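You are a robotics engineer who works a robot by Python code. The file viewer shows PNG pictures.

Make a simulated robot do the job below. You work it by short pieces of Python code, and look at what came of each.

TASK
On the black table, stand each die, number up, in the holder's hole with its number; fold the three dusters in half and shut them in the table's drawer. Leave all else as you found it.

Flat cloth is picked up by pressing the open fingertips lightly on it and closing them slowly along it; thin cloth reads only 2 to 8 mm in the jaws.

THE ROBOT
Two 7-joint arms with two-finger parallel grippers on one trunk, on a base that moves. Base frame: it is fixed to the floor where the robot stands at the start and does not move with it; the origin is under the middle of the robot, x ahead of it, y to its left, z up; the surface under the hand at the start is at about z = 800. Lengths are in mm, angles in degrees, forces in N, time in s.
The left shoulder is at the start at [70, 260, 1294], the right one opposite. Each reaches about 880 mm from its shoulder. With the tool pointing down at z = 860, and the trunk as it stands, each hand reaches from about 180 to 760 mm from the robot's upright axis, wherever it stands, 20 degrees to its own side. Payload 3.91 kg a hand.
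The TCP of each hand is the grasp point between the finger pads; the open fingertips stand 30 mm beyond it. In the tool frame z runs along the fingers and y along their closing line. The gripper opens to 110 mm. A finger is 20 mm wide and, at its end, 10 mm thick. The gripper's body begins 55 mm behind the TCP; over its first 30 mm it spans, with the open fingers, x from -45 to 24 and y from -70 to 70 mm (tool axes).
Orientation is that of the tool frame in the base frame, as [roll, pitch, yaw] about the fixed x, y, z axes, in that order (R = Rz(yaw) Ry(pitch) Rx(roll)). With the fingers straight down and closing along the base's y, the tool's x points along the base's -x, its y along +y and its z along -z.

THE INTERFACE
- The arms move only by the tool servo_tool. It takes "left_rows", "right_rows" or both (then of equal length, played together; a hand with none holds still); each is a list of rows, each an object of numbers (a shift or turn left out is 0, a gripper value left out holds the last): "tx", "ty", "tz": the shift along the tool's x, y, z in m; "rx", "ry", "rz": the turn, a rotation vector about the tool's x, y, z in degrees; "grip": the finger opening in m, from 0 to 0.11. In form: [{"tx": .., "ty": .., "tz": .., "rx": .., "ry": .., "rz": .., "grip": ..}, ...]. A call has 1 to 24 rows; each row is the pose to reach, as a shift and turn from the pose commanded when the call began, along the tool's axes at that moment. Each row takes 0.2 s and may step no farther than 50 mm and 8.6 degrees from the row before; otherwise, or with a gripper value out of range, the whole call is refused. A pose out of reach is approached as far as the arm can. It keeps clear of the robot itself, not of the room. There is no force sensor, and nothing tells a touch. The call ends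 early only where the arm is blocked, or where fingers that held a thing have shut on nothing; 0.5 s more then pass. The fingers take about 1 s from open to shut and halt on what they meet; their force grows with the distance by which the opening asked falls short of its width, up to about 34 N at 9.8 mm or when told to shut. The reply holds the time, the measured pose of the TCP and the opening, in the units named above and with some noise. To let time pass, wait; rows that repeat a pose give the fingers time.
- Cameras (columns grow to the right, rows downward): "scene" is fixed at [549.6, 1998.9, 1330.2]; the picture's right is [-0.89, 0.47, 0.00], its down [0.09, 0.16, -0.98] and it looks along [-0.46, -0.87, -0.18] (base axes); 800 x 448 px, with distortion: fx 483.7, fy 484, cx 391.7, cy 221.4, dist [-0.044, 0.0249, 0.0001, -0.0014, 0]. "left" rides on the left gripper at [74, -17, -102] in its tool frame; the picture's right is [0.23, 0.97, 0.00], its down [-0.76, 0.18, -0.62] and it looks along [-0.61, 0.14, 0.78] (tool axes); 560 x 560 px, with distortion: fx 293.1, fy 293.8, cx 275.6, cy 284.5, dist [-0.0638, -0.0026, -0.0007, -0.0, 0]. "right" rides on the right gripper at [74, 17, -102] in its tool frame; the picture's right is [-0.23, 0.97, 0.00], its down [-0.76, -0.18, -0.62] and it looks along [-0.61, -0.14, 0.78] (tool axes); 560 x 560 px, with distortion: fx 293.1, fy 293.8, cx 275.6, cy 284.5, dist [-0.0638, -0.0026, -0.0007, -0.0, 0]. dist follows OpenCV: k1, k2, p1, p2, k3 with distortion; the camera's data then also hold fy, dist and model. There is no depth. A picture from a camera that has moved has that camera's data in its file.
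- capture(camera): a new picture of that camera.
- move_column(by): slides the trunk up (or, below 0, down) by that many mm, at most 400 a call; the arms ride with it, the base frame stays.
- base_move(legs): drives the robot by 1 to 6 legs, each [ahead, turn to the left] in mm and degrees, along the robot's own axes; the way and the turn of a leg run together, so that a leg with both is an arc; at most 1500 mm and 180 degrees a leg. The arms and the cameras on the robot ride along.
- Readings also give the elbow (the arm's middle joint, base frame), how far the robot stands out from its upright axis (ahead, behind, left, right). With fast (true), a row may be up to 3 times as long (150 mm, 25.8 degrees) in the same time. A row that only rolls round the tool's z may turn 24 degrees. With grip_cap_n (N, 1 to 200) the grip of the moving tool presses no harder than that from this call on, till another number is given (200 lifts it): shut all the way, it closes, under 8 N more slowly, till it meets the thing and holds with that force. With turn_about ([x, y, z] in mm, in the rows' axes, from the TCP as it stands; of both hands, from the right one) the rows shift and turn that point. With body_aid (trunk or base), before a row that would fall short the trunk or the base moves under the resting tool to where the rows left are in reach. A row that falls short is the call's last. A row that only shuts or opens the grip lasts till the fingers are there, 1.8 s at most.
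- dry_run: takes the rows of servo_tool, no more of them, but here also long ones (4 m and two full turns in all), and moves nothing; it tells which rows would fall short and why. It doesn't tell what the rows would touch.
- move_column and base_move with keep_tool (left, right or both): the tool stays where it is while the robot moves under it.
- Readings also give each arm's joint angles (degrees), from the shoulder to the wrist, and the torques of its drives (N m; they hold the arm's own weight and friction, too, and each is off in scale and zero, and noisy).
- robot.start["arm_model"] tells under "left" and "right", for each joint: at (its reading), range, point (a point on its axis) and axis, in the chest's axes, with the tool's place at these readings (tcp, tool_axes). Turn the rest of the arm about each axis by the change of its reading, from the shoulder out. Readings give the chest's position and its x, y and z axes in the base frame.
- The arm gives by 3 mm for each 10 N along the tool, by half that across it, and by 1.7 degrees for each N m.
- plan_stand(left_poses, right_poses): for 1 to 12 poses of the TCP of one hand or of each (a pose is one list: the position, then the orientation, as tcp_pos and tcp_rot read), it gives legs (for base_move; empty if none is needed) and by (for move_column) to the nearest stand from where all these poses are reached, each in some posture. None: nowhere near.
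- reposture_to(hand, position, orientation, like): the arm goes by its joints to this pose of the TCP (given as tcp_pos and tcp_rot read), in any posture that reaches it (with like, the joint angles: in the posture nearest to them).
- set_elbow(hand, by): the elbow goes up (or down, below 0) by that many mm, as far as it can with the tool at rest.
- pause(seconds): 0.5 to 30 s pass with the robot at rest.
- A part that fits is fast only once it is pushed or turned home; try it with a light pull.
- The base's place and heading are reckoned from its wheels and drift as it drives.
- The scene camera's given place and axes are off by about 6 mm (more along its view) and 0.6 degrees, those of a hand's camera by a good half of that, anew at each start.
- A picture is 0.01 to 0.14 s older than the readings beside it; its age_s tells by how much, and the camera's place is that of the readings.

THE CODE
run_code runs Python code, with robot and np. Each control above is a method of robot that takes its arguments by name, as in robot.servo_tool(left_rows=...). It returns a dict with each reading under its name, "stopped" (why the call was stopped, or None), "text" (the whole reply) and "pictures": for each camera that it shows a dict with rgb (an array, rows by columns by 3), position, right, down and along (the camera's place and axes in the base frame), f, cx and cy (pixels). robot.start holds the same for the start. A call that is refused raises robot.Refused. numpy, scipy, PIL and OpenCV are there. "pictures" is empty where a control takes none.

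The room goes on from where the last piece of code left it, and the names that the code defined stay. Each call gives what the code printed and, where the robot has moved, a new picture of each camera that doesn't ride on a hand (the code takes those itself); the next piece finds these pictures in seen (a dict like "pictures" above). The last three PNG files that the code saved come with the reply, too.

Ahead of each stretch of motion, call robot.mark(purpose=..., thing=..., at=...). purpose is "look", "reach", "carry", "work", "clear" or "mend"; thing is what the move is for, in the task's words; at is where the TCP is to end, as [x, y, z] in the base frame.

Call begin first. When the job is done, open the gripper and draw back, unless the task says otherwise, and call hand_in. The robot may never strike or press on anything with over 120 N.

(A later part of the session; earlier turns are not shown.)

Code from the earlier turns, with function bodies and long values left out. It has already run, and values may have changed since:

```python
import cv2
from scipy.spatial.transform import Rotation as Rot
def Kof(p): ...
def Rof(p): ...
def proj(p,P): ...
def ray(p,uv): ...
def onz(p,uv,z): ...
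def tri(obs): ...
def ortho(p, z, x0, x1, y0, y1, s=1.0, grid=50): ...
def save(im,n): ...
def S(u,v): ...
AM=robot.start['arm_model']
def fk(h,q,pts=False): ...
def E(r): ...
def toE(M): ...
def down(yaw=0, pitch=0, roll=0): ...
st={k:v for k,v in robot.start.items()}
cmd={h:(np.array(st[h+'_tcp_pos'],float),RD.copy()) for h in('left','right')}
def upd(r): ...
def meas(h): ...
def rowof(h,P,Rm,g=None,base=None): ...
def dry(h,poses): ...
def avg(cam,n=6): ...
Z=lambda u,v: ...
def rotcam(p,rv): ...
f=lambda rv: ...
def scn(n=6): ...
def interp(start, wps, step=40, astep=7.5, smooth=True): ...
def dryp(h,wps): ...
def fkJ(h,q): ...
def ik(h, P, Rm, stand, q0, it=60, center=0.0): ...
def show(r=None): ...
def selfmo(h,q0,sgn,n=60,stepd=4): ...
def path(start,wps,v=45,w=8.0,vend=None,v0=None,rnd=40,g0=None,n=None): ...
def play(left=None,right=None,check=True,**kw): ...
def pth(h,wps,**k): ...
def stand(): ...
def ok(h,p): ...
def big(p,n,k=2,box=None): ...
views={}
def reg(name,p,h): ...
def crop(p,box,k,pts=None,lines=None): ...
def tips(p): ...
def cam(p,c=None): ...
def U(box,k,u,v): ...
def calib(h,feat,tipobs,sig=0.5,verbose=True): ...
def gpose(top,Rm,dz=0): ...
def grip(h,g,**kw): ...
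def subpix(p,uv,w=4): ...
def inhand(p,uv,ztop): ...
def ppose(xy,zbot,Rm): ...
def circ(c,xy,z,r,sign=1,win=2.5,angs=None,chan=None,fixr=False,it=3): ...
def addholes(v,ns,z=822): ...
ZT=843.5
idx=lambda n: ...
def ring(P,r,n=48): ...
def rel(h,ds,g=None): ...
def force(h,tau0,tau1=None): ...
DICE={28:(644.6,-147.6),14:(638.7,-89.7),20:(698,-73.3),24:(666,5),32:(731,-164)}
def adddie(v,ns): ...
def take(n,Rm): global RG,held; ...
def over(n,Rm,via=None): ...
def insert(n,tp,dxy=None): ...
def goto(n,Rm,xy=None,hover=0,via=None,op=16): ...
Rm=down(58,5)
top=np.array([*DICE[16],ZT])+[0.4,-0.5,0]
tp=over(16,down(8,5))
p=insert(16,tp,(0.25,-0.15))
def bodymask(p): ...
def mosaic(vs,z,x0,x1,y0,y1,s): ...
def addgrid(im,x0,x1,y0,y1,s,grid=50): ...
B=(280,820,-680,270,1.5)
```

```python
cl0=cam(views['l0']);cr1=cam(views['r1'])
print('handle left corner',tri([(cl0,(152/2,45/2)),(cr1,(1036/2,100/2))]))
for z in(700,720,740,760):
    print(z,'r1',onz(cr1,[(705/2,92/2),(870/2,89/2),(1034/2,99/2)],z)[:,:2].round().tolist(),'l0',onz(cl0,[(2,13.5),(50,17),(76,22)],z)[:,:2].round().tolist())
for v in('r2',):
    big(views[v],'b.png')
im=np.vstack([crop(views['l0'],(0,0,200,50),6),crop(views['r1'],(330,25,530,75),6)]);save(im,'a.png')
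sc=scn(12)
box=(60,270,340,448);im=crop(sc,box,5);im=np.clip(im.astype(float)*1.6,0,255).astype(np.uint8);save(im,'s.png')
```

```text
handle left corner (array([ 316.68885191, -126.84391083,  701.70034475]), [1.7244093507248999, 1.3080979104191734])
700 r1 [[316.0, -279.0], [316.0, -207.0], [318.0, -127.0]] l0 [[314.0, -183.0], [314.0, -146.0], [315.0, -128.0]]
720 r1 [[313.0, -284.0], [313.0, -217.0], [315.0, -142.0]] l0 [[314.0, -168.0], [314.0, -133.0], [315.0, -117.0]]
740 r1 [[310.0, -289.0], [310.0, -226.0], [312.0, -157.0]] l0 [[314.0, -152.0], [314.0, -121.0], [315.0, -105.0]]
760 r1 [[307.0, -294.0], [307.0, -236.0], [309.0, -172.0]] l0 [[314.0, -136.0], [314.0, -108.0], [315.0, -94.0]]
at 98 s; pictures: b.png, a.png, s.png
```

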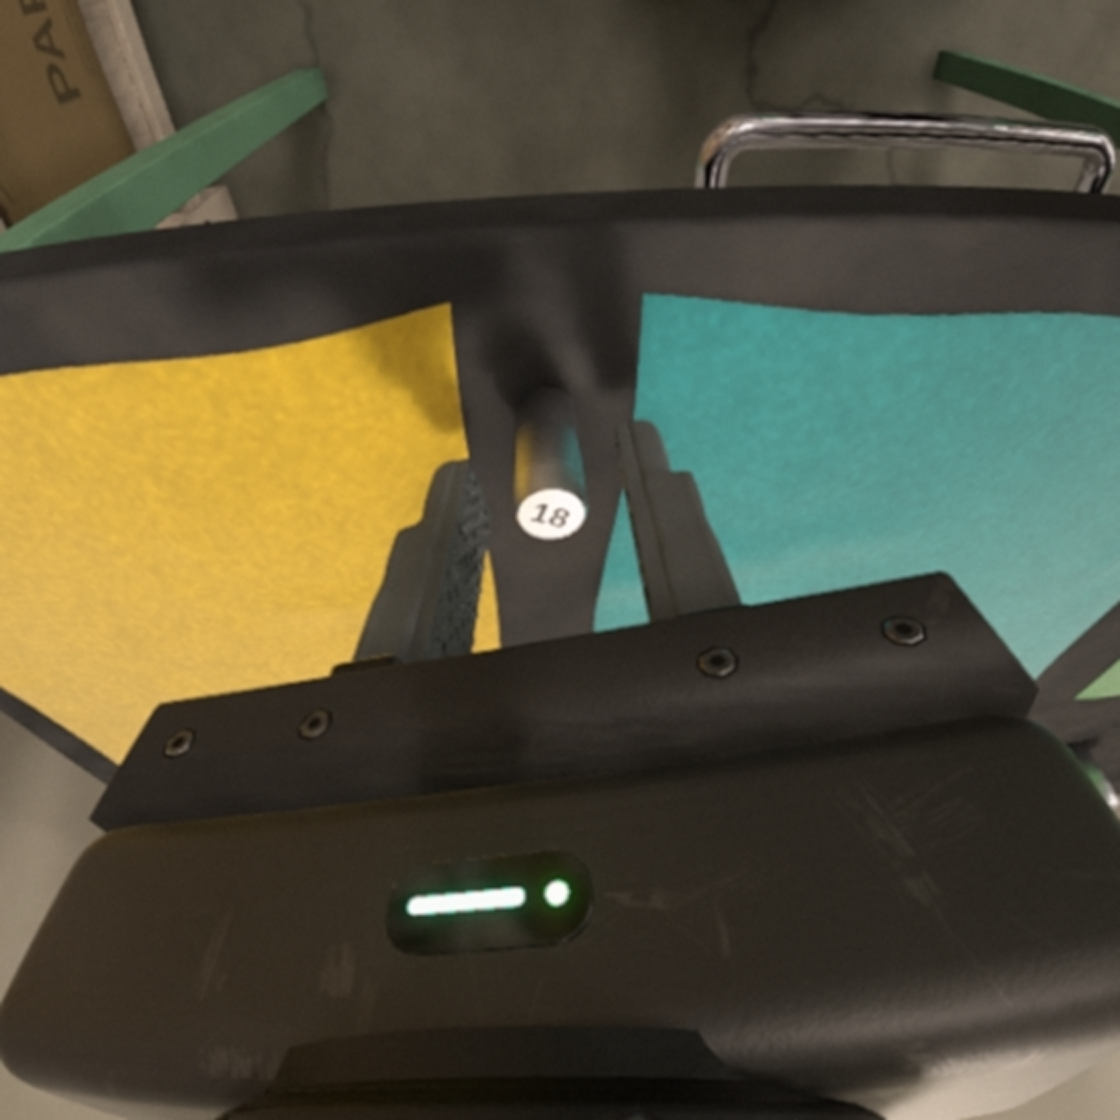

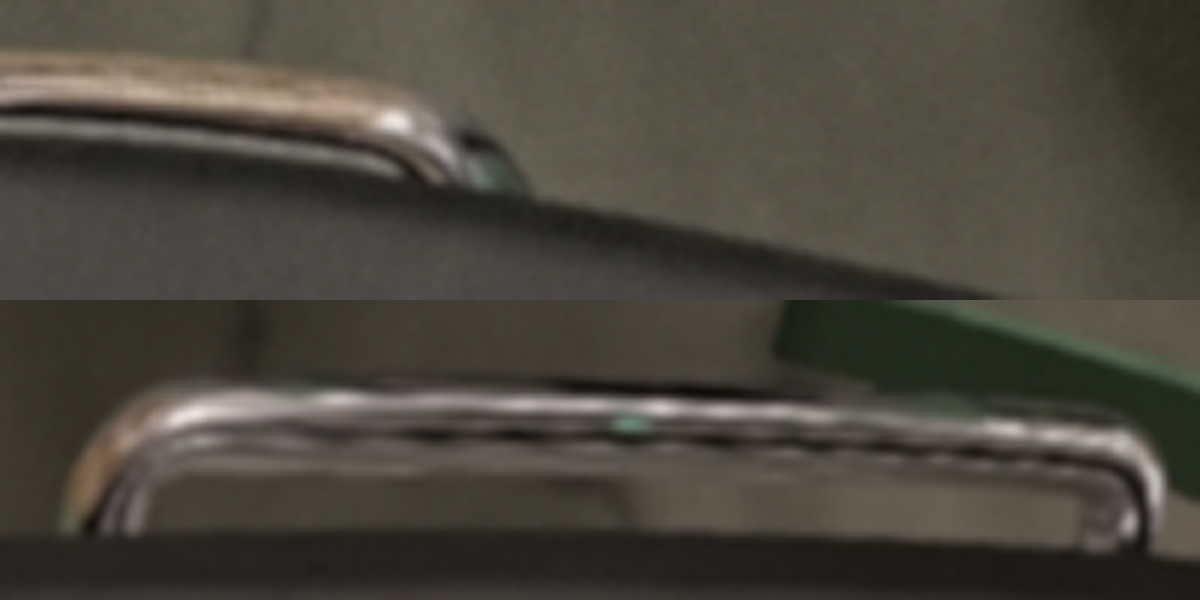

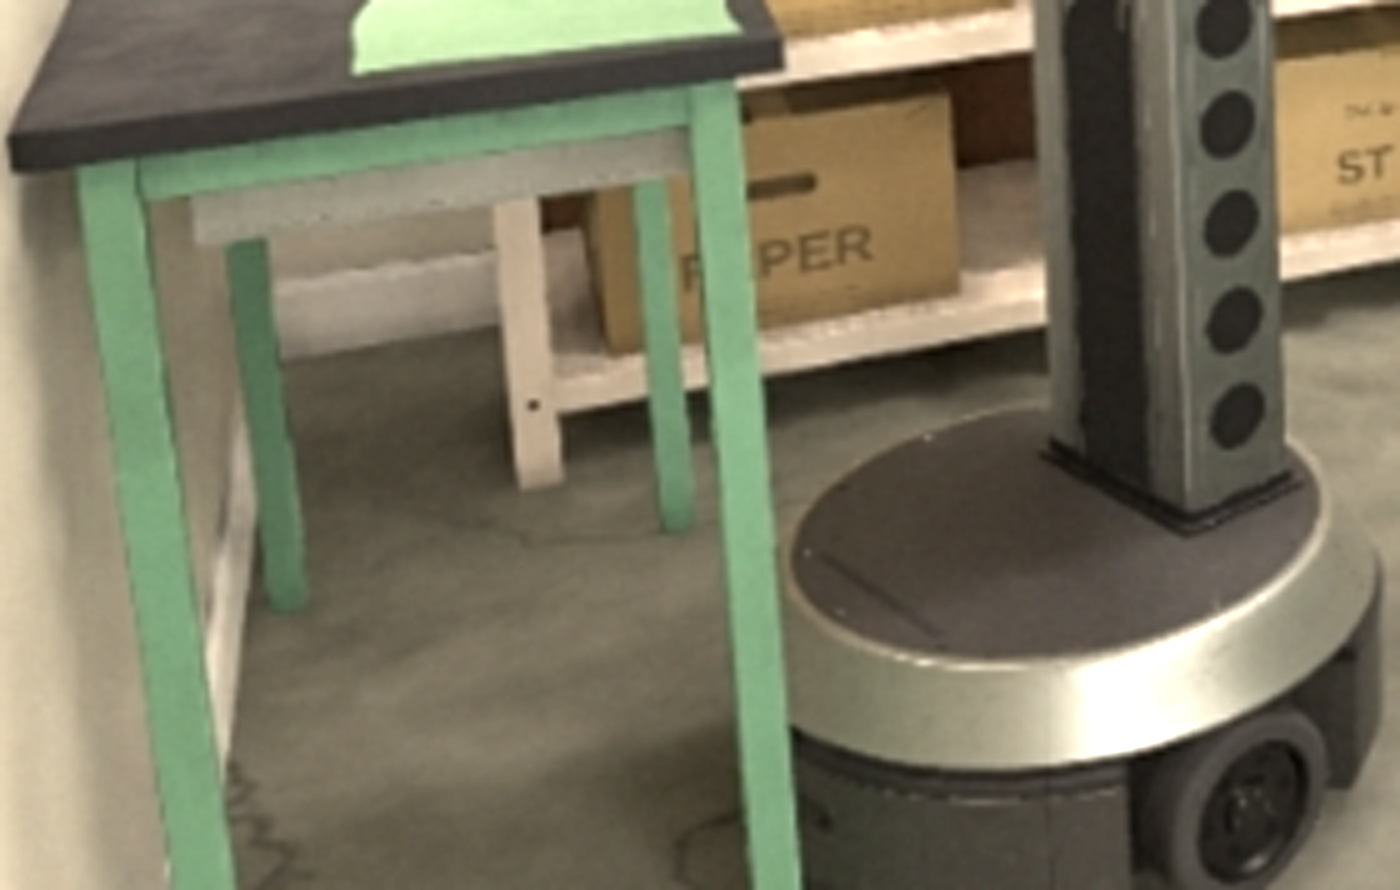

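```python
def ony(p,uv,y):
    d=ray(p,uv);o=np.asarray(p['position'],float);return o+d*((y-o[1])/d[:,1])[:,None]
for ys in(-50,0,50,100,150): print(ys,ony(sc,[U(box,5,197,243),U(box,5,690,170)],ys).round().tolist())
print('apron bottom',ony(sc,[U(box,5,145,200),U(box,5,690,125)],215).round().tolist())
print('top',ony(sc,[U(box,5,780,38),U(box,5,783,68)],243).round().tolist())
Rz=Rot.from_euler('z',20,degrees=True).as_matrix()
for z in(270,300,330):
    P=onz(sc,[U(box,5,1050,445),U(box,5,1187,515),U(box,5,1290,472),U(box,5,793,560),U(box,5,1325,490)],z);print(z,((P-[88,15,0])@Rz).round().tolist())
for n,uv in dict(post=U(box,5,540,487)).items(): print(n,onz(sc,uv,0))
c0=cam(views['r0']);print('shelf',onz(cr1,[(95,75),(65,2)],150))
```

```text
-50 [[725.0, -50.0, 609.0], [368.0, -50.0, 607.0]]
0 [[720.0, 0.0, 626.0], [372.0, -0.0, 624.0]]
50 [[716.0, 50.0, 644.0], [376.0, 50.0, 642.0]]
100 [[712.0, 100.0, 662.0], [381.0, 100.0, 659.0]]
150 [[708.0, 150.0, 679.0], [385.0, 150.0, 677.0]]
apron bottom [[728.0, 215.0, 737.0], [389.0, 215.0, 734.0]]
top [[326.0, 243.0, 798.0], [326.0, 243.0, 776.0]]
270 [[-52.0, -98.0, 270.0], [-58.0, 102.0, 270.0], [-170.0, 107.0, 270.0], [215.0, -81.0, 270.0], [-169.0, 156.0, 270.0]]
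300 [[-19.0, -46.0, 300.0], [-25.0, 147.0, 300.0], [-134.0, 152.0, 300.0], [241.0, -31.0, 300.0], [-133.0, 200.0, 300.0]]
330 [[14.0, 5.0, 330.0], [8.0, 193.0, 330.0], [-97.0, 198.0, 330.0], [266.0, 20.0, 330.0], [-97.0, 244.0, 330.0]]
post [[ 487.68901188 -789.22059145    0.        ]]
shelf [[ 403.39756258 -773.31002946  150.        ]
 [ 248.86936678 -780.8131572   150.        ]]
at 98 s; pictures: none, as the robot has not moved
```

```python
MY=np.diag([1,-1,1.])
def RZ(a): return Rot.from_euler('z',a,degrees=True).as_matrix()
def RY(a): return Rot.from_euler('y',a,degrees=True).as_matrix()
def RX(a): return Rot.from_euler('x',a,degrees=True).as_matrix()
def side(h,lean=0,tilt=0,yaw=0):
    # closing line along x, camera outward; lean>0: fingertips forward; tilt>0: fingertips toward the other hand
    s=1 if h=='right' else -1
    return RZ(yaw)@RY(-lean)@down(90*s,tilt)
def torob(P,Rm,sd): return RZ(-sd[2])@(np.asarray(P,float)-[sd[0],sd[1],sd[3]]),RZ(-sd[2])@Rm
def emu(h,seq):
    """seq of (P,R,stand): tested on the right arm (mirrored for left) from the present stand"""
    s0=stand();out=[];q=st['right_joint angles'];log=[];prev=torob(*cmd['right'],s0)
    for P,Rm,sd in seq:
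        p,r=torob(P,Rm,sd)
        if h=='left': p=MY@p;r=MY@r@MY
        out.append((RZ(s0[2])@p+[s0[0],s0[1],s0[3]],RZ(s0[2])@r,None))
        for pp,rr,_ in interp(prev,[(p,r)],step=60,astep=15): q,e,Pt,mg=ik('right',pp,rr,(0,0,0,0),q,it=20,center=0.3)
        prev=(p,r);el=Pt[3]*([1,-1,1] if h=='left' else 1);el=RZ(sd[2])@el+[sd[0],sd[1],sd[3]]
        log.append('   %s %s q=%s e=%.0f m=%.0f elb=%s'%(np.round(P).astype(int).tolist(),sd[2],q.round().astype(int).tolist(),e,mg.min(),el.round().astype(int).tolist()))
    print(h,ok('right',out)[1][:200]);print('\n'.join(log))
for bx,by,bz,hg,hb,hy,hd in[(-60,-110,1294,20,-10,-28,-10),(-60,-110,1200,20,-10,-28,-10)]:
    print('=====',bx,by,bz)
    S_=lambda a:(bx,by,a,bz)
    for h,yg,yb,yy,yd in(('right',-15,-312,-605,-308),('left',195,-100,-395,-98)):
        Rm=side(h)
        emu(h,[((460,yb,960),Rm,S_(hb)),((460,yb,830),Rm,S_(hb)),((460,yg,830),Rm,S_(hg)),((460,yg,960),Rm,S_(hg)),((460,yy,960),Rm,S_(hy)),((460,yy,830),Rm,S_(hy)),((295,yd,950),Rm,S_(hd)),((295,yd,780),Rm,S_(hd)),((140,yd,700),Rm,S_(hd))])
    emu('right',[((400,-303,950),side('right',20),S_(hd)),((230,-203,800),side('right',50),S_(hd))]+[((x,-203,705),side('right',l),S_(hd)) for x,l in((305,62),(230,45),(150,25),(90,10),(35,0))])
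```

```text
===== -60 -110 1294
right right hand would fall short: row 6 (row 6: joint 3 at its end (1 is at the shoulder); short by 52.0 mm and 0.0 degrees; another posture of the arm reaches the last pose; with body_aid the robot looks 
   [460, -312, 960] -10 q=[96, 10, -116, 87, -65, 7, 66] e=0 m=19 elb=[327, -484, 1319]
   [460, -312, 830] -10 q=[82, 7, -121, 72, -57, 1, 58] e=0 m=26 elb=[328, -459, 1223]
   [460, -15, 830] 20 q=[78, 7, -113, 76, -63, -6, 90] e=0 m=21 elb=[447, -223, 1203]
   [460, -15, 960] 20 q=[92, 10, -109, 91, -72, 2, 100] e=0 m=12 elb=[463, -238, 1299]
   [460, -605, 960] -28 q=[92, 0, -137, 36, -59, 38, 18] e=0 m=10 elb=[225, -530, 1286]
   [460, -605, 830] -28 q=[75, -6, -147, 17, -36, 50, 33] e=84 m=0 elb=[221, -486, 1173]
   [295, -308, 950] -10 q=[91, 18, -111, 125, -73, -11, 95] e=0 m=11 elb=[312, -529, 1290]
   [295, -308, 780] -10 q=[71, 16, -119, 102, -59, -24, 74] e=0 m=25 elb=[292, -514, 1161]
   [140, -308, 700] -10 q=[53, 19, -125, 108, -53, -47, 75] e=0 m=22 elb=[226, -523, 1061]
left every row is in reach
   [460, -100, 960] -10 q=[95, 12, -114, 95, -67, 3, 93] e=0 m=17 elb=[433, 116, 1316]
   [460, -100, 830] -10 q=[81, 8, -120, 81, -58, -4, 84] e=0 m=26 elb=[425, 95, 1222]
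   [460, 195, 830] 20 q=[82, 1, -128, 58, -53, 12, 44] e=0 m=19 elb=[273, 269, 1225]
   [460, 195, 960] 20 q=[96, 6, -120, 73, -63, 14, 49] e=0 m=21 elb=[267, 302, 1319]
   [460, -395, 960] -28 q=[91, -11, -113, 52, -72, 15, 93] e=0 m=12 elb=[402, -172, 1287]
   [460, -395, 830] -28 q=[75, -19, -128, 28, -61, 21, 85] e=0 m=4 elb=[348, -201, 1187]
   [295, -98, 950] -10 q=[91, 6, -110, 126, -73, -11, 128] e=0 m=11 elb=[430, 78, 1289]
   [295, -98, 780] -10 q=[71, 5, -122, 103, -61, -26, 106] e=0 m=23 elb=[403, 82, 1155]
   [140, -98, 700] -10 q=[51, -3, -127, 100, -63, -44, 115] e=0 m=20 elb=[324, 43, 1043]
right right hand would fall short: row 2, 3, 4, 5 (row 2: joint 2, 3, 5 at its end (1 is at the shoulder); short by 100.0 mm and 13.0 degrees; another posture of the arm reaches the last pose; with body_aid
   [400, -303, 950] -10 q=[93, 16, -115, 115, -66, -28, 87] e=0 m=18 elb=[317, -518, 1299]
   [230, -203, 800] -10 q=[55, -23, -147, 103, -84, -61, 172] e=217 m=0 elb=[252, -263, 1075]
   [305, -203, 705] -10 q=[48, -16, -147, 75, -64, -91, 117] e=27 m=0 elb=[232, -304, 1036]
   [230, -203, 705] -10 q=[47, -7, -137, 91, -67, -88, 107] e=0 m=10 elb=[228, -357, 1023]
   [150, -203, 705] -10 q=[39, 4, -119, 101, -75, -81, 95] e=0 m=9 elb=[186, -414, 988]
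   [90, -203, 705] -10 q=[35, 4, -114, 104, -84, -69, 101] e=3 m=0 elb=[168, -415, 976]
   [35, -203, 705] -10 q=[34, 4, -117, 106, -83, -61, 103] e=0 m=1 elb=[164, -409, 973]
===== -60 -110 1200
right every row is in reach
   [460, -312, 960] -10 q=[107, 11, -115, 91, -69, 16, 69] e=0 m=15 elb=[314, -488, 1298]
   [460, -312, 830] -10 q=[94, 9, -121, 84, -60, 6, 66] e=0 m=24 elb=[331, -475, 1208]
   [460, -15, 830] 20 q=[91, 9, -114, 88, -66, 1, 100] e=0 m=18 elb=[460, -229, 1192]
   [460, -15, 960] 20 q=[106, 11, -111, 96, -71, 14, 105] e=0 m=13 elb=[453, -244, 1292]
   [460, -605, 960] -28 q=[104, 1, -140, 46, -60, 44, 22] e=0 m=7 elb=[215, -537, 1269]
   [460, -605, 830] -28 q=[88, -2, -142, 33, -53, 40, 22] e=0 m=5 elb=[227, -522, 1165]
   [295, -308, 950] -10 q=[107, 18, -109, 132, -69, 3, 101] e=0 m=12 elb=[298, -528, 1298]
   [295, -308, 780] -10 q=[86, 15, -121, 117, -62, -18, 88] e=0 m=22 elb=[316, -514, 1157]
   [140, -308, 700] -10 q=[68, 11, -132, 127, -64, -44, 104] e=0 m=15 elb=[290, -487, 1039]
left every row is in reach
   [460, -100, 960] -10 q=[107, 12, -112, 100, -69, 13, 97] e=0 m=15 elb=[421, 124, 1298]
   [460, -100, 830] -10 q=[94, 10, -119, 93, -61, 2, 93] e=0 m=23 elb=[432, 105, 1208]
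   [460, 195, 830] 20 q=[94, 4, -127, 71, -56, 15, 50] e=0 m=20 elb=[272, 291, 1211]
   [460, 195, 960] 20 q=[108, 7, -121, 78, -65, 23, 52] e=0 m=19 elb=[254, 301, 1300]
   [460, -395, 960] -28 q=[103, -10, -116, 59, -72, 25, 98] e=0 m=12 elb=[400, -163, 1271]
   [460, -395, 830] -28 q=[90, -12, -122, 51, -64, 19, 96] e=0 m=11 elb=[395, -179, 1181]
   [295, -98, 950] -10 q=[107, 7, -107, 133, -68, 3, 134] e=0 m=11 elb=[416, 84, 1304]
   [295, -98, 780] -10 q=[86, 3, -122, 117, -63, -18, 121] e=0 m=21 elb=[425, 65, 1155]
   [140, -98, 700] -10 q=[66, -12, -131, 119, -70, -37, 143] e=0 m=11 elb=[357, -24, 1034]
right right hand would fall short: row 2, 3, 4, 5, 6, 7 (row 2: joint 2, 5 at its end (1 is at the shoulder); short by 109.0 mm and 15.0 degrees; the last pose is in reach with the trunk moved by 50.0 mm; w
   [400, -303, 950] -10 q=[106, 16, -112, 122, -69, -16, 94] e=0 m=15 elb=[305, -518, 1291]
   [230, -203, 800] -10 q=[76, -23, -147, 133, -84, -51, 172] e=188 m=0 elb=[313, -274, 1095]
   [305, -203, 705] -10 q=[43, 3, -112, 97, -84, -112, 99] e=4 m=0 elb=[210, -414, 913]
   [230, -203, 705] -10 q=[33, 12, -99, 113, -70, -105, 69] e=0 m=10 elb=[155, -464, 883]
   [150, -203, 705] -10 q=[10, 19, -74, 123, -50, -101, 25] e=0 m=14 elb=[16, -485, 840]
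   [90, -203, 705] -10 q=[-10, 17, -59, 127, -34, -103, -7] e=0 m=12 elb=[-97, -455, 833]
   [35, -203, 705] -10 q=[-20, 16, -54, 129, -26, -106, -20] e=0 m=9 elb=[-156, -436, 844]
at 98 s; pictures: scene
```

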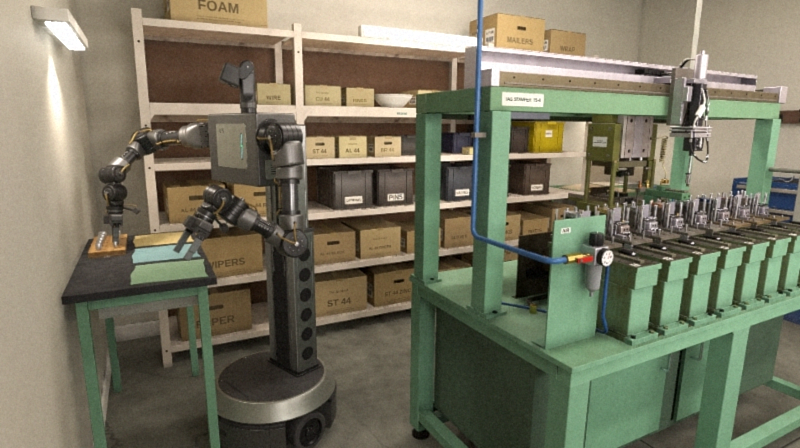

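```python
def emu2(h,seq,quiet=False):
    s0=stand();out=[];q=st[h+'_joint angles'];log=[];prev=torob(*cmd[h],s0)
    for P,Rm,sd in seq:
        p,r=torob(P,Rm,sd)
        out.append((RZ(s0[2])@p+[s0[0],s0[1],s0[3]],RZ(s0[2])@r,None))
        if not quiet:
            for pp,rr,_ in interp(prev,[(p,r)],step=60,astep=15): q,e,Pt,mg=ik(h,pp,rr,(0,0,0,0),q,it=20,center=0.3)
            prev=(p,r);el=RZ(sd[2])@Pt[3]+[sd[0],sd[1],sd[3]]
            log.append('   %s %s q=%s e=%.0f m=%.0f elb=%s'%(np.round(P).astype(int).tolist(),sd[2],q.round().astype(int).tolist(),e,mg.min(),el.round().astype(int).tolist()))
    print(h,ok(h,out)[1][:220])
    if log: print('\n'.join(log))
def hpose(h,x,y,l): Rm=side(h,l);return np.array([x,y,702])-Rm[:,2]*12,Rm
for bx,by,hd,bz in[(-110,-200,-20,1294),(-110,-200,-20,1200),(-110,-200,-30,1294),(-200,-200,0,1294),(-200,-200,0,1200)]:
    sd=(bx,by,hd,bz);print('== left',sd)
    emu2('left',[((230,-50,850),side('left',55),sd)]+[(*hpose('left',x,-170,l),sd) for x,l in((260,62),(316,62),(230,50),(150,35),(90,20),(35,10))])
for bx,by,hd,bz in[(-110,-200,25,1294),(-110,-200,40,1294),(-110,-100,30,1294)]:
    sd=(bx,by,hd,bz);print('== right',sd)
    emu2('right',[((330,-330,900),side('right',20),sd)]+[(*hpose('right',x,-235,l),sd) for x,l in((260,62),(316,62),(230,50),(150,35),(90,20),(35,10))])
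```

```text
== left (-110, -200, -20, 1294)
left left hand would fall short: row 1, 2, 3 (row 1: joint 5, 6 at its end (1 is at the shoulder); short by 36.0 mm and 13.0 degrees; another posture of the arm reaches the last pose; with body_aid the robot looks for a place
   [230, -50, 850] -20 q=[2, 36, -62, 133, -81, -115, 74] e=81 m=0 elb=[135, 201, 972]
   [249, -170, 708] -20 q=[35, 10, -120, 86, -46, -113, 92] e=0 m=2 elb=[250, -12, 976]
   [305, -170, 708] -20 q=[41, 11, -122, 84, -48, -105, 95] e=0 m=10 elb=[282, -19, 1000]
   [221, -170, 710] -20 q=[33, 14, -112, 95, -47, -108, 86] e=0 m=7 elb=[249, 16, 974]
   [143, -170, 712] -20 q=[24, 17, -103, 104, -45, -104, 76] e=0 m=11 elb=[209, 50, 953]
   [86, -170, 713] -20 q=[13, 20, -90, 109, -43, -98, 62] e=0 m=17 elb=[159, 87, 938]
   [33, -170, 714] -20 q=[4, 20, -81, 111, -40, -95, 52] e=0 m=20 elb=[106, 106, 929]
== left (-110, -200, -20, 1200)
left left hand would fall short: row 1, 2, 3, 4, 5, 6 (row 1: joint 4 at its end (1 is at the shoulder); short by 116.0 mm and 49.0 degrees; another posture of the arm reaches the last pose; with body_aid the robot looks for 
   [230, -50, 850] -20 q=[-11, 32, -38, 144, -74, -115, 43] e=85 m=0 elb=[73, 205, 869]
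   [249, -170, 708] -20 q=[33, 19, -105, 109, -46, -115, 75] e=70 m=0 elb=[257, 45, 886]
   [305, -170, 708] -20 q=[41, 21, -108, 107, -44, -115, 75] e=15 m=0 elb=[298, 45, 919]
   [221, -170, 710] -20 q=[34, 21, -106, 117, -32, -115, 62] e=26 m=0 elb=[265, 57, 893]
   [143, -170, 712] -20 q=[24, 21, -101, 124, -23, -115, 50] e=15 m=0 elb=[219, 75, 867]
   [86, -170, 713] -20 q=[14, 22, -93, 128, -14, -113, 35] e=0 m=2 elb=[167, 99, 849]
   [33, -170, 714] -20 q=[7, 21, -90, 129, -8, -111, 27] e=0 m=4 elb=[122, 109, 839]
== left (-110, -200, -30, 1294)
left left hand would fall short: row 1, 2, 3, 4, 5 (row 1: joint 5, 6 at its end (1 is at the shoulder); short by 56.0 mm and 16.0 degrees; another posture of the arm reaches the last pose; with body_aid the robot looks for a
   [230, -50, 850] -30 q=[-14, 36, -49, 135, -84, -115, 79] e=116 m=0 elb=[134, 195, 978]
   [249, -170, 708] -30 q=[31, 17, -117, 91, -38, -115, 90] e=14 m=0 elb=[278, -27, 970]
   [305, -170, 708] -30 q=[37, 19, -118, 89, -39, -111, 91] e=0 m=4 elb=[311, -28, 993]
   [221, -170, 710] -30 q=[29, 20, -111, 99, -38, -112, 84] e=0 m=3 elb=[280, -3, 971]
   [143, -170, 712] -30 q=[22, 22, -104, 107, -36, -108, 76] e=0 m=7 elb=[246, 24, 954]
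   [86, -170, 713] -30 q=[13, 24, -94, 112, -32, -100, 65] e=0 m=15 elb=[211, 58, 944]
   [33, -170, 714] -30 q=[5, 23, -88, 113, -30, -95, 58] e=0 m=20 elb=[171, 78, 936]
== left (-200, -200, 0, 1294)
left every row is in reach
   [230, -50, 850] 0 q=[49, 25, -100, 116, -73, -100, 82] e=0 m=11 elb=[137, 190, 1057]
   [249, -170, 708] 0 q=[53, -15, -147, 68, -50, -81, 104] e=0 m=0 elb=[142, -52, 1055]
   [305, -170, 708] 0 q=[56, -13, -147, 64, -30, -74, 86] e=15 m=0 elb=[160, -40, 1071]
   [221, -170, 710] 0 q=[54, -5, -135, 81, -38, -79, 83] e=0 m=12 elb=[162, 5, 1058]
   [143, -170, 712] 0 q=[45, 4, -115, 92, -52, -80, 76] e=0 m=27 elb=[129, 58, 1017]
   [86, -170, 713] 0 q=[30, 8, -89, 95, -73, -80, 72] e=0 m=11 elb=[58, 84, 965]
   [33, -170, 714] 0 q=[6, 6, -56, 97, -84, -90, 50] e=0 m=0 elb=[-75, 72, 919]
== left (-200, -200, 0, 1200)
left left hand would fall short: row 6, 7 (row 6: the arm would meet the robot's body; short by 11.0 mm and 3.0 degrees; another posture of the arm reaches the last pose; with body_aid the robot looks for a place from which t
   [230, -50, 850] 0 q=[28, 29, -59, 134, -61, -101, 34] e=0 m=10 elb=[43, 222, 904]
   [249, -170, 708] 0 q=[52, 0, -116, 89, -70, -99, 95] e=0 m=14 elb=[161, 32, 959]
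   [305, -170, 708] 0 q=[64, -7, -131, 83, -62, -83, 102] e=0 m=16 elb=[195, -9, 1017]
   [221, -170, 710] 0 q=[45, 6, -99, 97, -74, -96, 82] e=0 m=10 elb=[136, 70, 929]
   [143, -170, 712] 0 q=[21, 11, -69, 110, -66, -101, 45] e=0 m=14 elb=[13, 104, 851]
   [86, -170, 713] 0 q=[-1, 5, -46, 116, -56, -104, 10] e=0 m=11 elb=[-114, 71, 821]
   [33, -170, 714] 0 q=[-12, 0, -39, 120, -49, -108, -5] e=0 m=7 elb=[-185, 41, 825]
== right (-110, -200, 25, 1294)
right right hand would fall short: row 2, 3, 4, 5, 6, 7 (row 2: joint 3, 5 at its end (1 is at the shoulder); short by 199.0 mm and 40.0 degrees; another posture of the arm reaches the last pose; with body_aid the robot looks 
   [330, -330, 900] 25 q=[86, 30, -133, 141, -80, -51, 141] e=0 m=3 elb=[440, -420, 1247]
   [249, -235, 708] 25 q=[31, -13, -138, 62, -84, -78, 172] e=212 m=0 elb=[169, -238, 971]
   [305, -235, 708] 25 q=[29, 15, -100, 80, -80, -115, 115] e=6 m=0 elb=[254, -392, 966]
   [221, -235, 710] 25 q=[23, 18, -96, 94, -68, -114, 98] e=0 m=1 elb=[228, -426, 953]
   [143, -235, 712] 25 q=[16, 20, -91, 104, -61, -109, 85] e=0 m=6 elb=[194, -453, 941]
   [86, -235, 713] 25 q=[7, 21, -81, 110, -57, -100, 73] e=0 m=15 elb=[155, -482, 934]
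   [33, -235, 714] 25 q=[0, 20, -75, 112, -53, -96, 64] e=0 m=19 elb=[113, -497, 929]
== right (-110, -200, 40, 1294)
right right hand would fall short: row 1, 2, 3, 4, 5, 6, 7 (row 1: joint 3, 4 at its end (1 is at the shoulder); short by 28.0 mm and 8.0 degrees; another posture of the arm reaches the last pose; with body_aid the robot looks
   [330, -330, 900] 40 q=[82, 30, -147, 144, -84, -66, 172] e=69 m=0 elb=[476, -277, 1223]
   [249, -235, 708] 40 q=[37, 17, -140, 95, 9, -115, 71] e=28 m=0 elb=[322, -293, 985]
   [305, -235, 708] 40 q=[41, 22, -139, 95, 7, -113, 71] e=0 m=2 elb=[355, -306, 1007]
   [221, -235, 710] 40 q=[36, 21, -133, 103, 4, -114, 71] e=0 m=1 elb=[332, -317, 988]
   [143, -235, 712] 40 q=[30, 21, -127, 110, 4, -109, 67] e=0 m=6 elb=[309, -337, 971]
   [86, -235, 713] 40 q=[23, 24, -119, 114, 6, -101, 59] e=0 m=14 elb=[292, -372, 961]
   [33, -235, 714] 40 q=[16, 24, -113, 115, 8, -96, 52] e=0 m=19 elb=[260, -398, 948]
== right (-110, -100, 30, 1294)
right right hand would fall short: row 2 (row 2: joint 3, 4 at its end (1 is at the shoulder); short by 198.0 mm and 39.0 degrees; another posture of the arm reaches the last pose; with body_aid the robot looks for a place fro
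   [330, -330, 900] 30 q=[77, 71, -125, 144, -64, -60, 97] e=3 m=0 elb=[377, -521, 1243]
   [249, -235, 708] 30 q=[33, 25, -131, 97, -31, -115, 98] e=22 m=0 elb=[301, -320, 987]
   [305, -235, 708] 30 q=[39, 27, -133, 96, -34, -112, 100] e=0 m=3 elb=[332, -318, 1011]
   [221, -235, 710] 30 q=[33, 28, -127, 105, -34, -112, 96] e=0 m=3 elb=[307, -338, 993]
   [143, -235, 712] 30 q=[27, 29, -123, 113, -35, -107, 92] e=0 m=8 elb=[284, -357, 981]
   [86, -235, 713] 30 q=[24, 31, -118, 118, -34, -98, 87] e=0 m=17 elb=[273, -376, 978]
   [33, -235, 714] 30 q=[20, 31, -116, 119, -33, -92, 85] e=0 m=23 elb=[252, -386, 969]
at 98 s; pictures: scene
```

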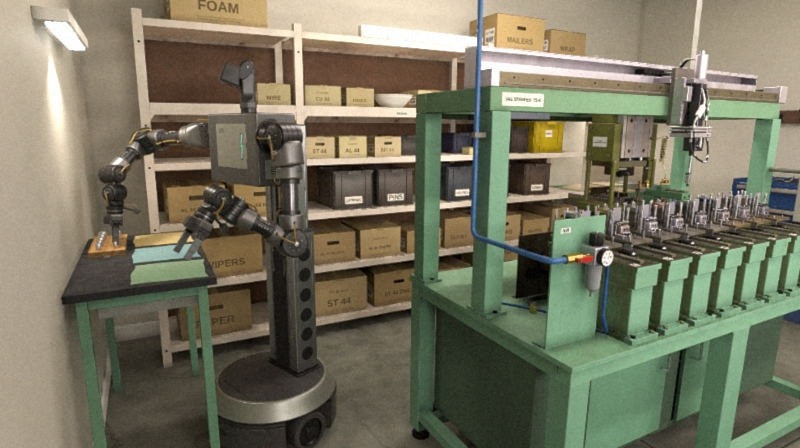

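```python
def wpose(Pr,Rr,sd): return RZ(sd[2])@np.array([Pr[0],Pr[1],0.])+[sd[0],sd[1],Pr[2]],RZ(sd[2])@Rr
for bx,by,hd,bz in[(-70,-160,-25,1294),(-70,-160,-25,1230),(-100,-160,-22,1230)]:
    sd=(bx,by,hd,bz);print('== left',sd)
    for flip in(0,):
        emu2('left',[(*wpose((420,230,850),RZ(10)@side('left',70),sd),sd)]+[(*hpose('left',x,-165,l),sd) for x,l in((260,62),(316,62),(230,55),(150,42),(90,30),(35,20))])
for Pr in[(540,-150,960),(570,-80,960),(600,-120,960)]:
    sd=(-70,-160,-25,1294);emu2('right',[(*wpose(Pr,RZ(25)@side('right'),sd),sd)])
```

```text
== left (-70, -160, -25, 1294)
left left hand would fall short: row 2 (row 2: joint 3, 6 at its end (1 is at the shoulder); short by 184.0 mm and 15.0 degrees; another posture of the arm reaches the last pose; with body_aid the robot looks for a place from
   [408, -129, 850] -25 q=[46, 30, -107, 113, -70, -115, 93] e=31 m=0 elb=[390, 93, 1050]
   [249, -165, 708] -25 q=[32, 7, -122, 86, -29, -115, 81] e=11 m=0 elb=[284, -13, 965]
   [305, -165, 708] -25 q=[38, 10, -122, 86, -30, -111, 81] e=0 m=4 elb=[317, -9, 985]
   [220, -165, 709] -25 q=[30, 9, -119, 91, -29, -115, 78] e=3 m=0 elb=[277, 0, 960]
   [142, -165, 711] -25 q=[23, 9, -113, 98, -28, -114, 73] e=0 m=1 elb=[241, 17, 942]
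   [84, -165, 712] -25 q=[17, 10, -108, 102, -27, -109, 69] e=0 m=6 elb=[212, 35, 930]
   [31, -165, 713] -25 q=[12, 10, -105, 104, -26, -105, 65] e=0 m=10 elb=[181, 49, 922]
== left (-70, -160, -25, 1230)
left left hand would fall short: row 1, 2, 3, 4, 5, 6, 7 (row 1: joint 3, 6 at its end (1 is at the shoulder); short by 3.0 mm and 4.0 degrees; the last pose is in reach with the trunk moved by 50.0 mm; with body_aid the robo
   [408, -129, 850] -25 q=[35, 36, -82, 127, -77, -115, 76] e=38 m=0 elb=[359, 143, 966]
   [249, -165, 708] -25 q=[37, 11, -123, 102, -19, -115, 69] e=70 m=0 elb=[313, -4, 918]
   [305, -165, 708] -25 q=[42, 14, -123, 102, -18, -115, 68] e=25 m=0 elb=[349, 5, 943]
   [220, -165, 709] -25 q=[36, 10, -125, 107, -11, -115, 64] e=59 m=0 elb=[311, -6, 916]
   [142, -165, 711] -25 q=[30, 9, -122, 112, -6, -115, 58] e=52 m=0 elb=[274, 0, 894]
   [84, -165, 712] -25 q=[24, 9, -117, 115, -4, -115, 54] e=29 m=0 elb=[242, 16, 878]
   [31, -165, 713] -25 q=[17, 9, -114, 116, -2, -115, 50] e=6 m=0 elb=[207, 30, 865]
== left (-100, -160, -22, 1230)
left left hand would fall short: row 1, 2, 3, 4, 5, 6, 7 (row 1: joint 3, 6 at its end (1 is at the shoulder); short by 3.0 mm and 4.0 degrees; another posture of the arm reaches the last pose; with body_aid the robot looks f
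   [376, -104, 850] -22 q=[35, 36, -82, 127, -77, -115, 76] e=38 m=0 elb=[312, 165, 966]
   [249, -165, 708] -22 q=[39, 12, -119, 101, -27, -115, 71] e=39 m=0 elb=[288, 18, 927]
   [305, -165, 708] -22 q=[44, 15, -118, 99, -28, -114, 71] e=0 m=1 elb=[317, 27, 950]
   [220, -165, 709] -22 q=[37, 12, -118, 106, -22, -115, 65] e=30 m=0 elb=[282, 26, 922]
   [142, -165, 711] -22 q=[30, 12, -115, 112, -15, -115, 58] e=27 m=0 elb=[246, 35, 898]
   [84, -165, 712] -22 q=[23, 12, -110, 116, -12, -115, 51] e=8 m=0 elb=[210, 53, 880]
   [31, -165, 713] -22 q=[16, 12, -106, 117, -9, -114, 46] e=0 m=1 elb=[172, 66, 867]
right every row is in reach
   [356, -524, 960] -25 q=[97, 16, -117, 92, -65, 6, 50] e=0 m=19 elb=[185, -654, 1323]
right every row is in reach
   [413, -473, 960] -25 q=[96, 5, -118, 77, -64, 12, 49] e=0 m=20 elb=[226, -587, 1319]
right every row is in reach
   [423, -522, 960] -25 q=[96, 7, -120, 72, -63, 15, 42] e=0 m=21 elb=[218, -603, 1318]
at 98 s; pictures: scene
```

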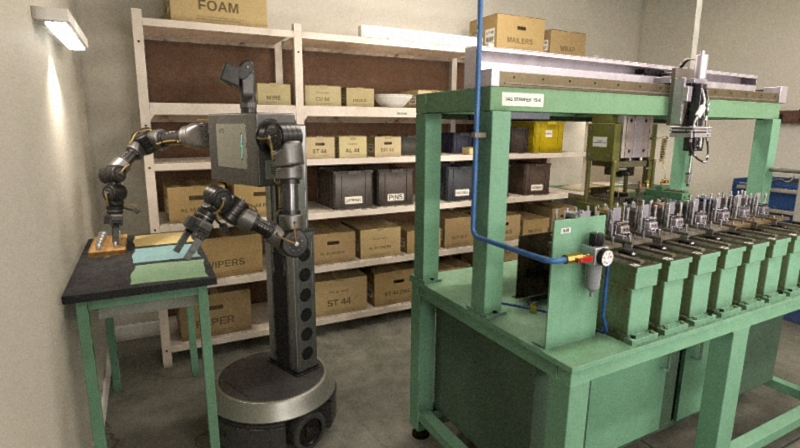

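```python
rng=np.random.default_rng(0)
def gik(h,P,Rm,sd,n=25):
    lo,hi=np.array(AM[h]['range']).T;out=[]
    for i in range(n):
        q,e,Pt,mg=ik(h,P,Rm,sd,lo+(hi-lo)*(0.15+0.7*rng.random(7)),it=70,center=1)
        if e<1 and not any(np.abs(q-o[1]).max()<25 for o in out): out.append((mg.min(),q,Pt[3]))
    out.sort(key=lambda o:-o[0])
    for m,q,el in out[:5]: print('     m=%.0f'%m,q.round().astype(int).tolist(),el.round().astype(int).tolist())
    return out
sd=(-70,-160,-25,1294)
for x,l in((316,62),(35,20)): print(x);gik('left',*hpose('left',x,-165,l),sd)
sd=(-100,-160,-22,1294)
emu2('left',[(*wpose((440,230,850),down(-10,70),sd),sd),(*wpose((400,180,800),RZ(0)@side('left',70),sd),sd)]+[(*hpose('left',x,-165,l),sd) for x,l in((260,62),(316,62),(230,55),(150,42),(90,30),(35,20))])
```

```text
316
     m=14 [-14, -2, -49, 79, 70, -11, -75] [22, 45, 923]
     m=7 [-24, -16, -21, 84, 43, 4, -91] [-55, -5, 953]
     m=4 [38, 10, -123, 86, -29, -111, 81] [317, -9, 985]
35
     m=10 [14, 9, -110, 104, -16, -105, 59] [193, 41, 925]
     m=8 [-44, -15, -46, 100, 66, -28, -96] [-161, 41, 1022]
     m=8 [5, 9, -93, 102, -48, -107, 76] [148, 61, 917]
left left hand would fall short: row 1, 2, 3, 4, 5, 6, 7, 8 (row 1: the arm can't take that pose from this posture; short by 80.0 mm and 26.0 degrees; another posture of the arm reaches the last pose; with body_aid the robot 
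   [394, -112, 850] -22 q=[-14, 29, -34, 115, 26, -23, 15] e=0 m=29 elb=[70, 231, 958]
   [338, -143, 800] -22 q=[-13, 19, -50, 105, 50, -16, -82] e=0 m=34 elb=[39, 172, 933]
   [249, -165, 708] -22 q=[-18, -5, -45, 79, 65, -5, -79] e=0 m=18 elb=[-49, 38, 931]
   [305, -165, 708] -22 q=[-13, -4, -42, 79, 61, -9, -79] e=0 m=19 elb=[-13, 34, 922]
   [220, -165, 709] -22 q=[-22, -6, -46, 86, 65, -11, -83] e=0 m=17 elb=[-71, 43, 939]
   [142, -165, 711] -22 q=[-30, -8, -47, 94, 66, -19, -90] e=0 m=15 elb=[-120, 48, 961]
   [84, -165, 712] -22 q=[-35, -10, -48, 99, 68, -27, -96] e=0 m=13 elb=[-151, 45, 980]
   [31, -165, 713] -22 q=[-39, -12, -48, 101, 70, -34, -99] e=0 m=11 elb=[-174, 41, 997]
at 98 s; pictures: scene
```

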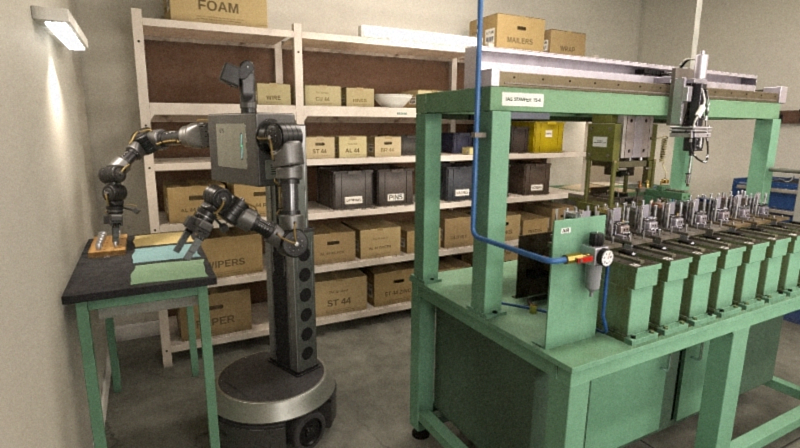

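```python
sd=stand();a=cmd['right'][0]
P,Rm=wpose((560,-160,960),RZ(22)@side('right'),sd);print(P)
robot.mark(purpose='clear',thing='die 16',at=P.tolist())
pp=pth('right',[(np.r_[a[:2],925],cmd['right'][1],29),(np.array([620,-250,965]),down(45,3),50),(P,Rm,70)],vend=12)
print(len(pp))
play(right=pp)
p=reg('r11',avg('right',3),'right');big(p,'r.png')
before={h:torob(*cmd[h],stand()) for h in cmd}
robot.mark(purpose='reach',thing="the table's drawer",at=[50,300,950])
r=robot.base_move(legs=[[0,27],[-260,0]]);upd(r);print(r['text'])
for h in cmd: cmd[h]=meas(h)
p=reg('r12',avg('right',3),'right');big(p,'b.png')
```

```text
[669.95197386  56.56799815 960.        ]
18
right at [669.7  57.8 960.4] err [-0.3  1.2  0.4] rot err [-0.2 -0.1  0. ] g 68.8 q [96, 16, -117, 87, -65, 8, 49]
clock: 105.8
left_tcp_pos: [52.8, 297.2, 949.0]
left_tcp_rot: [179.8, 35.9, -142.9]
left_grip_width: 110.2
left_joint angles: [-0.8, 9.1, -16.8, 135.9, 20.6, -97.2, -9.7]
left_joint torques: [8.25, 1.11, 1.57, 5.21, -0.14, 0.42, -0.04]
left_elbow: [-250.0, 105.0, 918.0]
right_tcp_pos: [413.2, 127.8, 959.2]
right_tcp_rot: [179.8, -0.2, -20.8]
right_grip_width: 68.8
right_joint angles: [96.3, 16.2, -117.2, 86.8, -65.2, 7.4, 48.8]
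right_joint torques: [23.92, -0.1, 7.54, -1.61, 0.01, 0.39, -0.14]
right_elbow: [462.0, -83.0, 1321.0]
trunk travel left (down, up): [-804.0, 136.0]
robot x, y, heading: [-82.5, -173.7, 47.2]
stands out: [620.0, 280.0, 380.0, 420.0]
chest position: [-83.9, -174.5, 1293.8]
chest axes: [[0.6796, 0.7336, -0.002], [-0.7336, 0.6796, 0.0004], [0.0016, 0.0012, 1.0]]
at 106 s; pictures: scene, r.png, b.png
```

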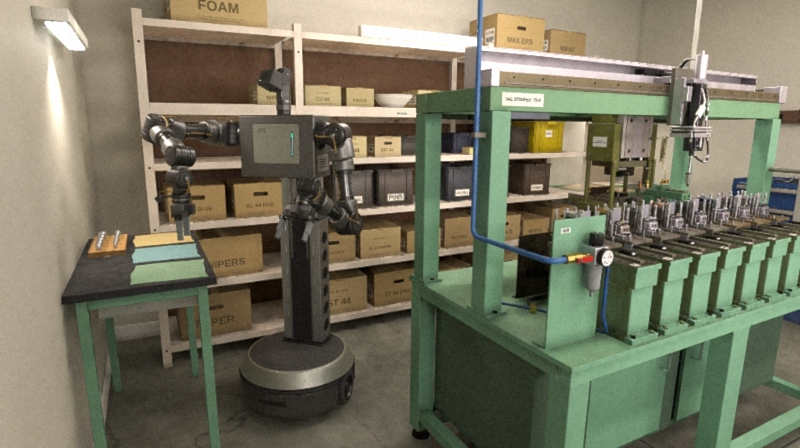

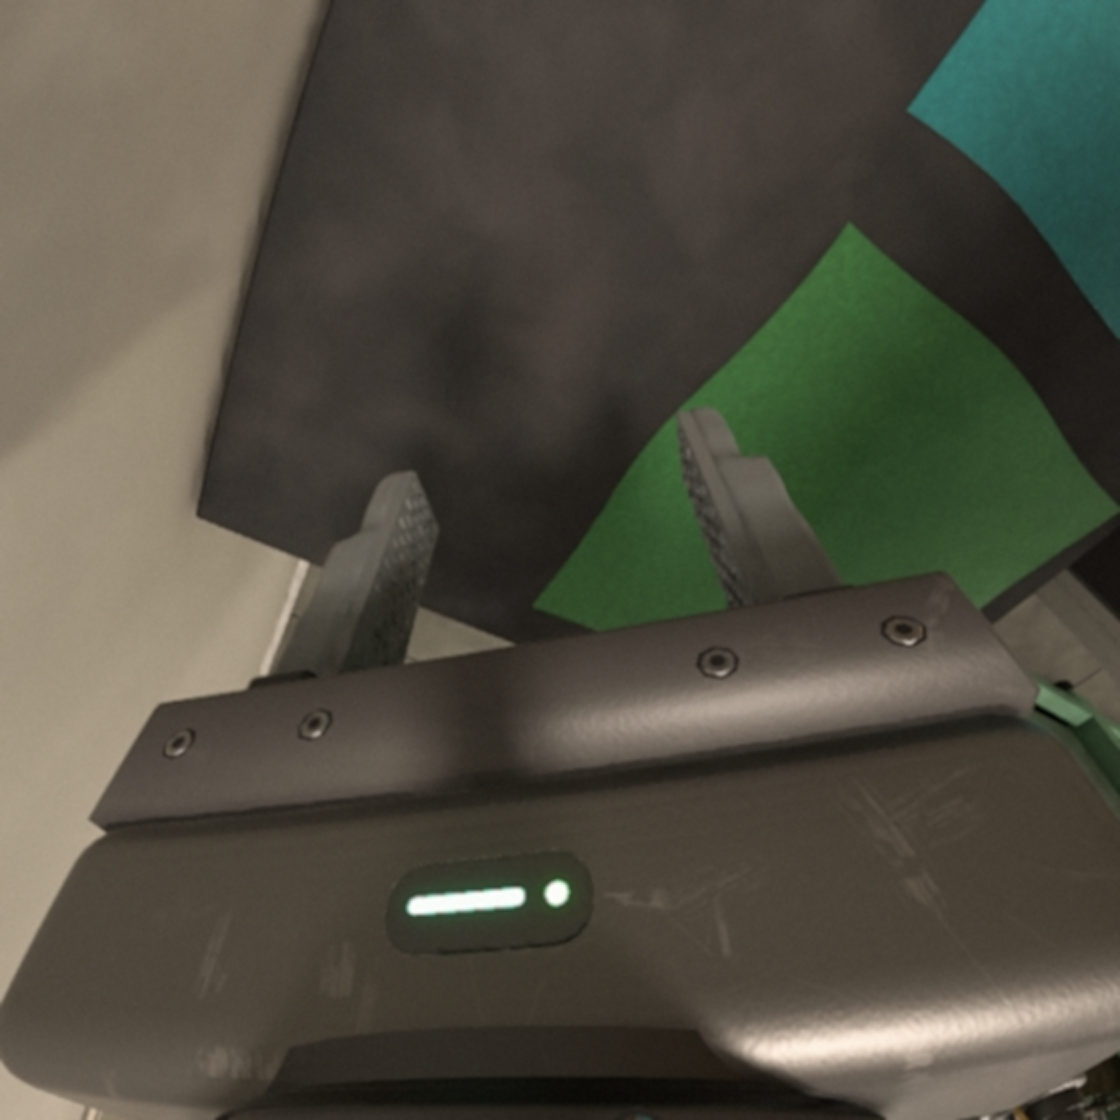

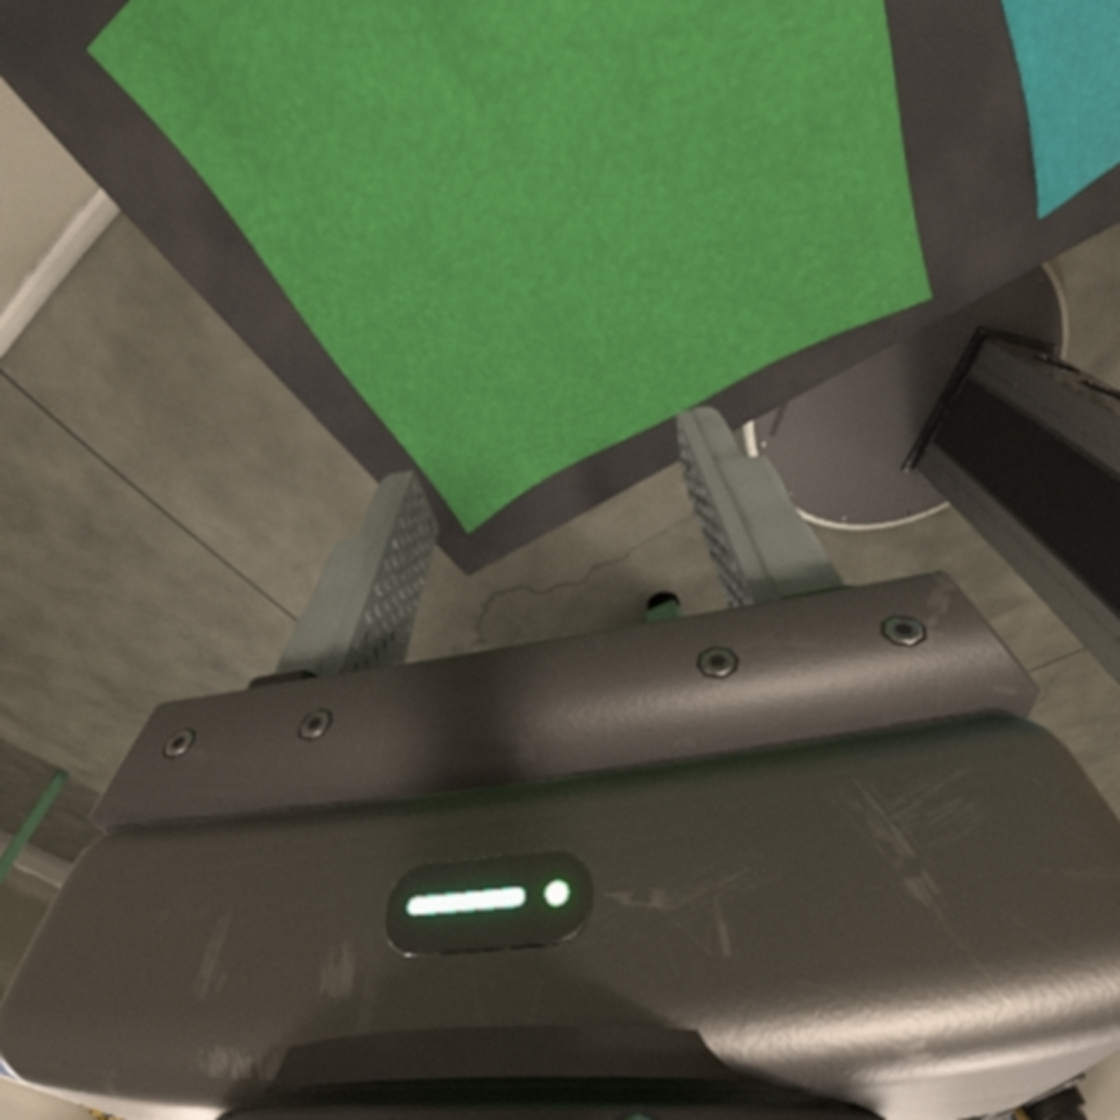

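```python
s0=stand();sd=(s0[0],s0[1],-25,s0[3])
Pw=np.array([225,-158,722.]);Rw=side('left',62,yaw=-0.9)
q,e,Pt,mg=ik('left',Pw,Rw,sd,[-18,0,-45,85,60,-8,-80],center=1);print(q.round(),e,Pt[3].round())
pr_,rr_=torob(Pw,Rw,sd);P=RZ(s0[2])@pr_+[s0[0],s0[1],s0[3]];Rm=RZ(s0[2])@rr_;print(P,toE(Rm))
q0=np.array(st['left_joint angles'])
for t in np.linspace(0,1,6):
    pos,Ro,Pt,J=fkJ('left',q0+(q-q0)*t);print((RZ(s0[2])@pos+[s0[0],s0[1],s0[3]]).round(),(RZ(s0[2])@Pt[3]+[s0[0],s0[1],s0[3]]).round())
robot.mark(purpose='reach',thing="the drawer's handle",at=P.tolist())
r=robot.reposture_to(hand='left',position=P.tolist(),orientation=toE(Rm).tolist(),like=q.tolist());upd(r);show()
cmd['left']=meas('left')
for hd in(-22,-28,-34):
    sd=(s0[0],s0[1],hd,s0[3])
    emu2('left',[(*hpose('left',x,-155,l),sd) for x,l in((260,62),(316,62),(230,55),(150,42),(90,30),(60,25),(35,20),(10,15))],quiet=hd!=-28)
```

```text
[-28.  -5. -41.  88.  62.   1. -82.] 0.000114558732762176 [-74.  46. 951.]
[ -5.11962776 124.64062404 722.        ] [1.18000000e+02 1.27222187e-14 1.61288273e+02]
[ 53. 297. 950.] [-248.  106.  918.]
[ 79. 286. 887.] [-257.   65.  915.]
[ 81. 265. 823.] [-266.   23.  917.]
[ 63. 231. 768.] [-275.  -18.  924.]
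[ 31. 184. 732.] [-284.  -59.  936.]
[ -5. 125. 722.] [-291.  -98.  951.]
left [-4.8, 124.8, 721.8] [118.0, 0.0, 161.3] g 110.2 q [-27.8, -5.8, -40.5, 88.0, 61.8, 0.8, -82.6] elb [-291.0, -100.0, 952.0]
right [411.8, 126.9, 960.3] [179.9, -0.2, -20.8] g 68.8 q [96.4, 16.2, -117.2, 86.8, -65.2, 7.4, 48.8] elb [462.0, -83.0, 1321.0]
base [-82.5, -173.7, 47.2] chest [-85.6, -175.8, 1293.7] clock 108.5 stopped None
left left hand would fall short: row 5, 6, 7, 8 (row 5: the arm would meet the robot's body; short by 54.0 mm and 11.0 degrees; another posture of the arm reaches the last pose; with body_aid the robot looks for a place from 
left left hand would fall short: row 4, 5, 6, 7, 8 (row 4: the arm would meet the robot's body; short by 10.0 mm and 2.0 degrees; another posture of the arm reaches the last pose; with body_aid the robot looks for a place fro
   [249, -155, 708] -28 q=[-26, -6, -37, 85, 62, 0, -79] e=0 m=17 elb=[-51, 40, 946]
   [305, -155, 708] -28 q=[-21, -4, -34, 85, 59, -5, -80] e=0 m=19 elb=[-16, 38, 933]
   [220, -155, 709] -28 q=[-29, -6, -38, 91, 62, -6, -83] e=0 m=17 elb=[-70, 47, 955]
   [142, -155, 711] -28 q=[-37, -8, -41, 98, 63, -15, -88] e=0 m=15 elb=[-114, 53, 982]
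   [84, -155, 712] -28 q=[-42, -10, -43, 102, 65, -24, -92] e=0 m=13 elb=[-141, 53, 1002]
   [55, -155, 713] -28 q=[-44, -11, -44, 103, 66, -27, -93] e=0 m=12 elb=[-152, 54, 1012]
   [31, -155, 713] -28 q=[-45, -11, -45, 104, 67, -31, -94] e=0 m=12 elb=[-159, 53, 1018]
   [7, -155, 714] -28 q=[-46, -12, -45, 104, 68, -34, -95] e=0 m=11 elb=[-166, 53, 1024]
left left hand would fall short: row 4, 5, 6, 7, 8 (row 4: the arm would meet the robot's body; short by 28.0 mm and 5.0 degrees; another posture of the arm reaches the last pose; with body_aid the robot looks for a place fro
at 108 s; pictures: scene
```

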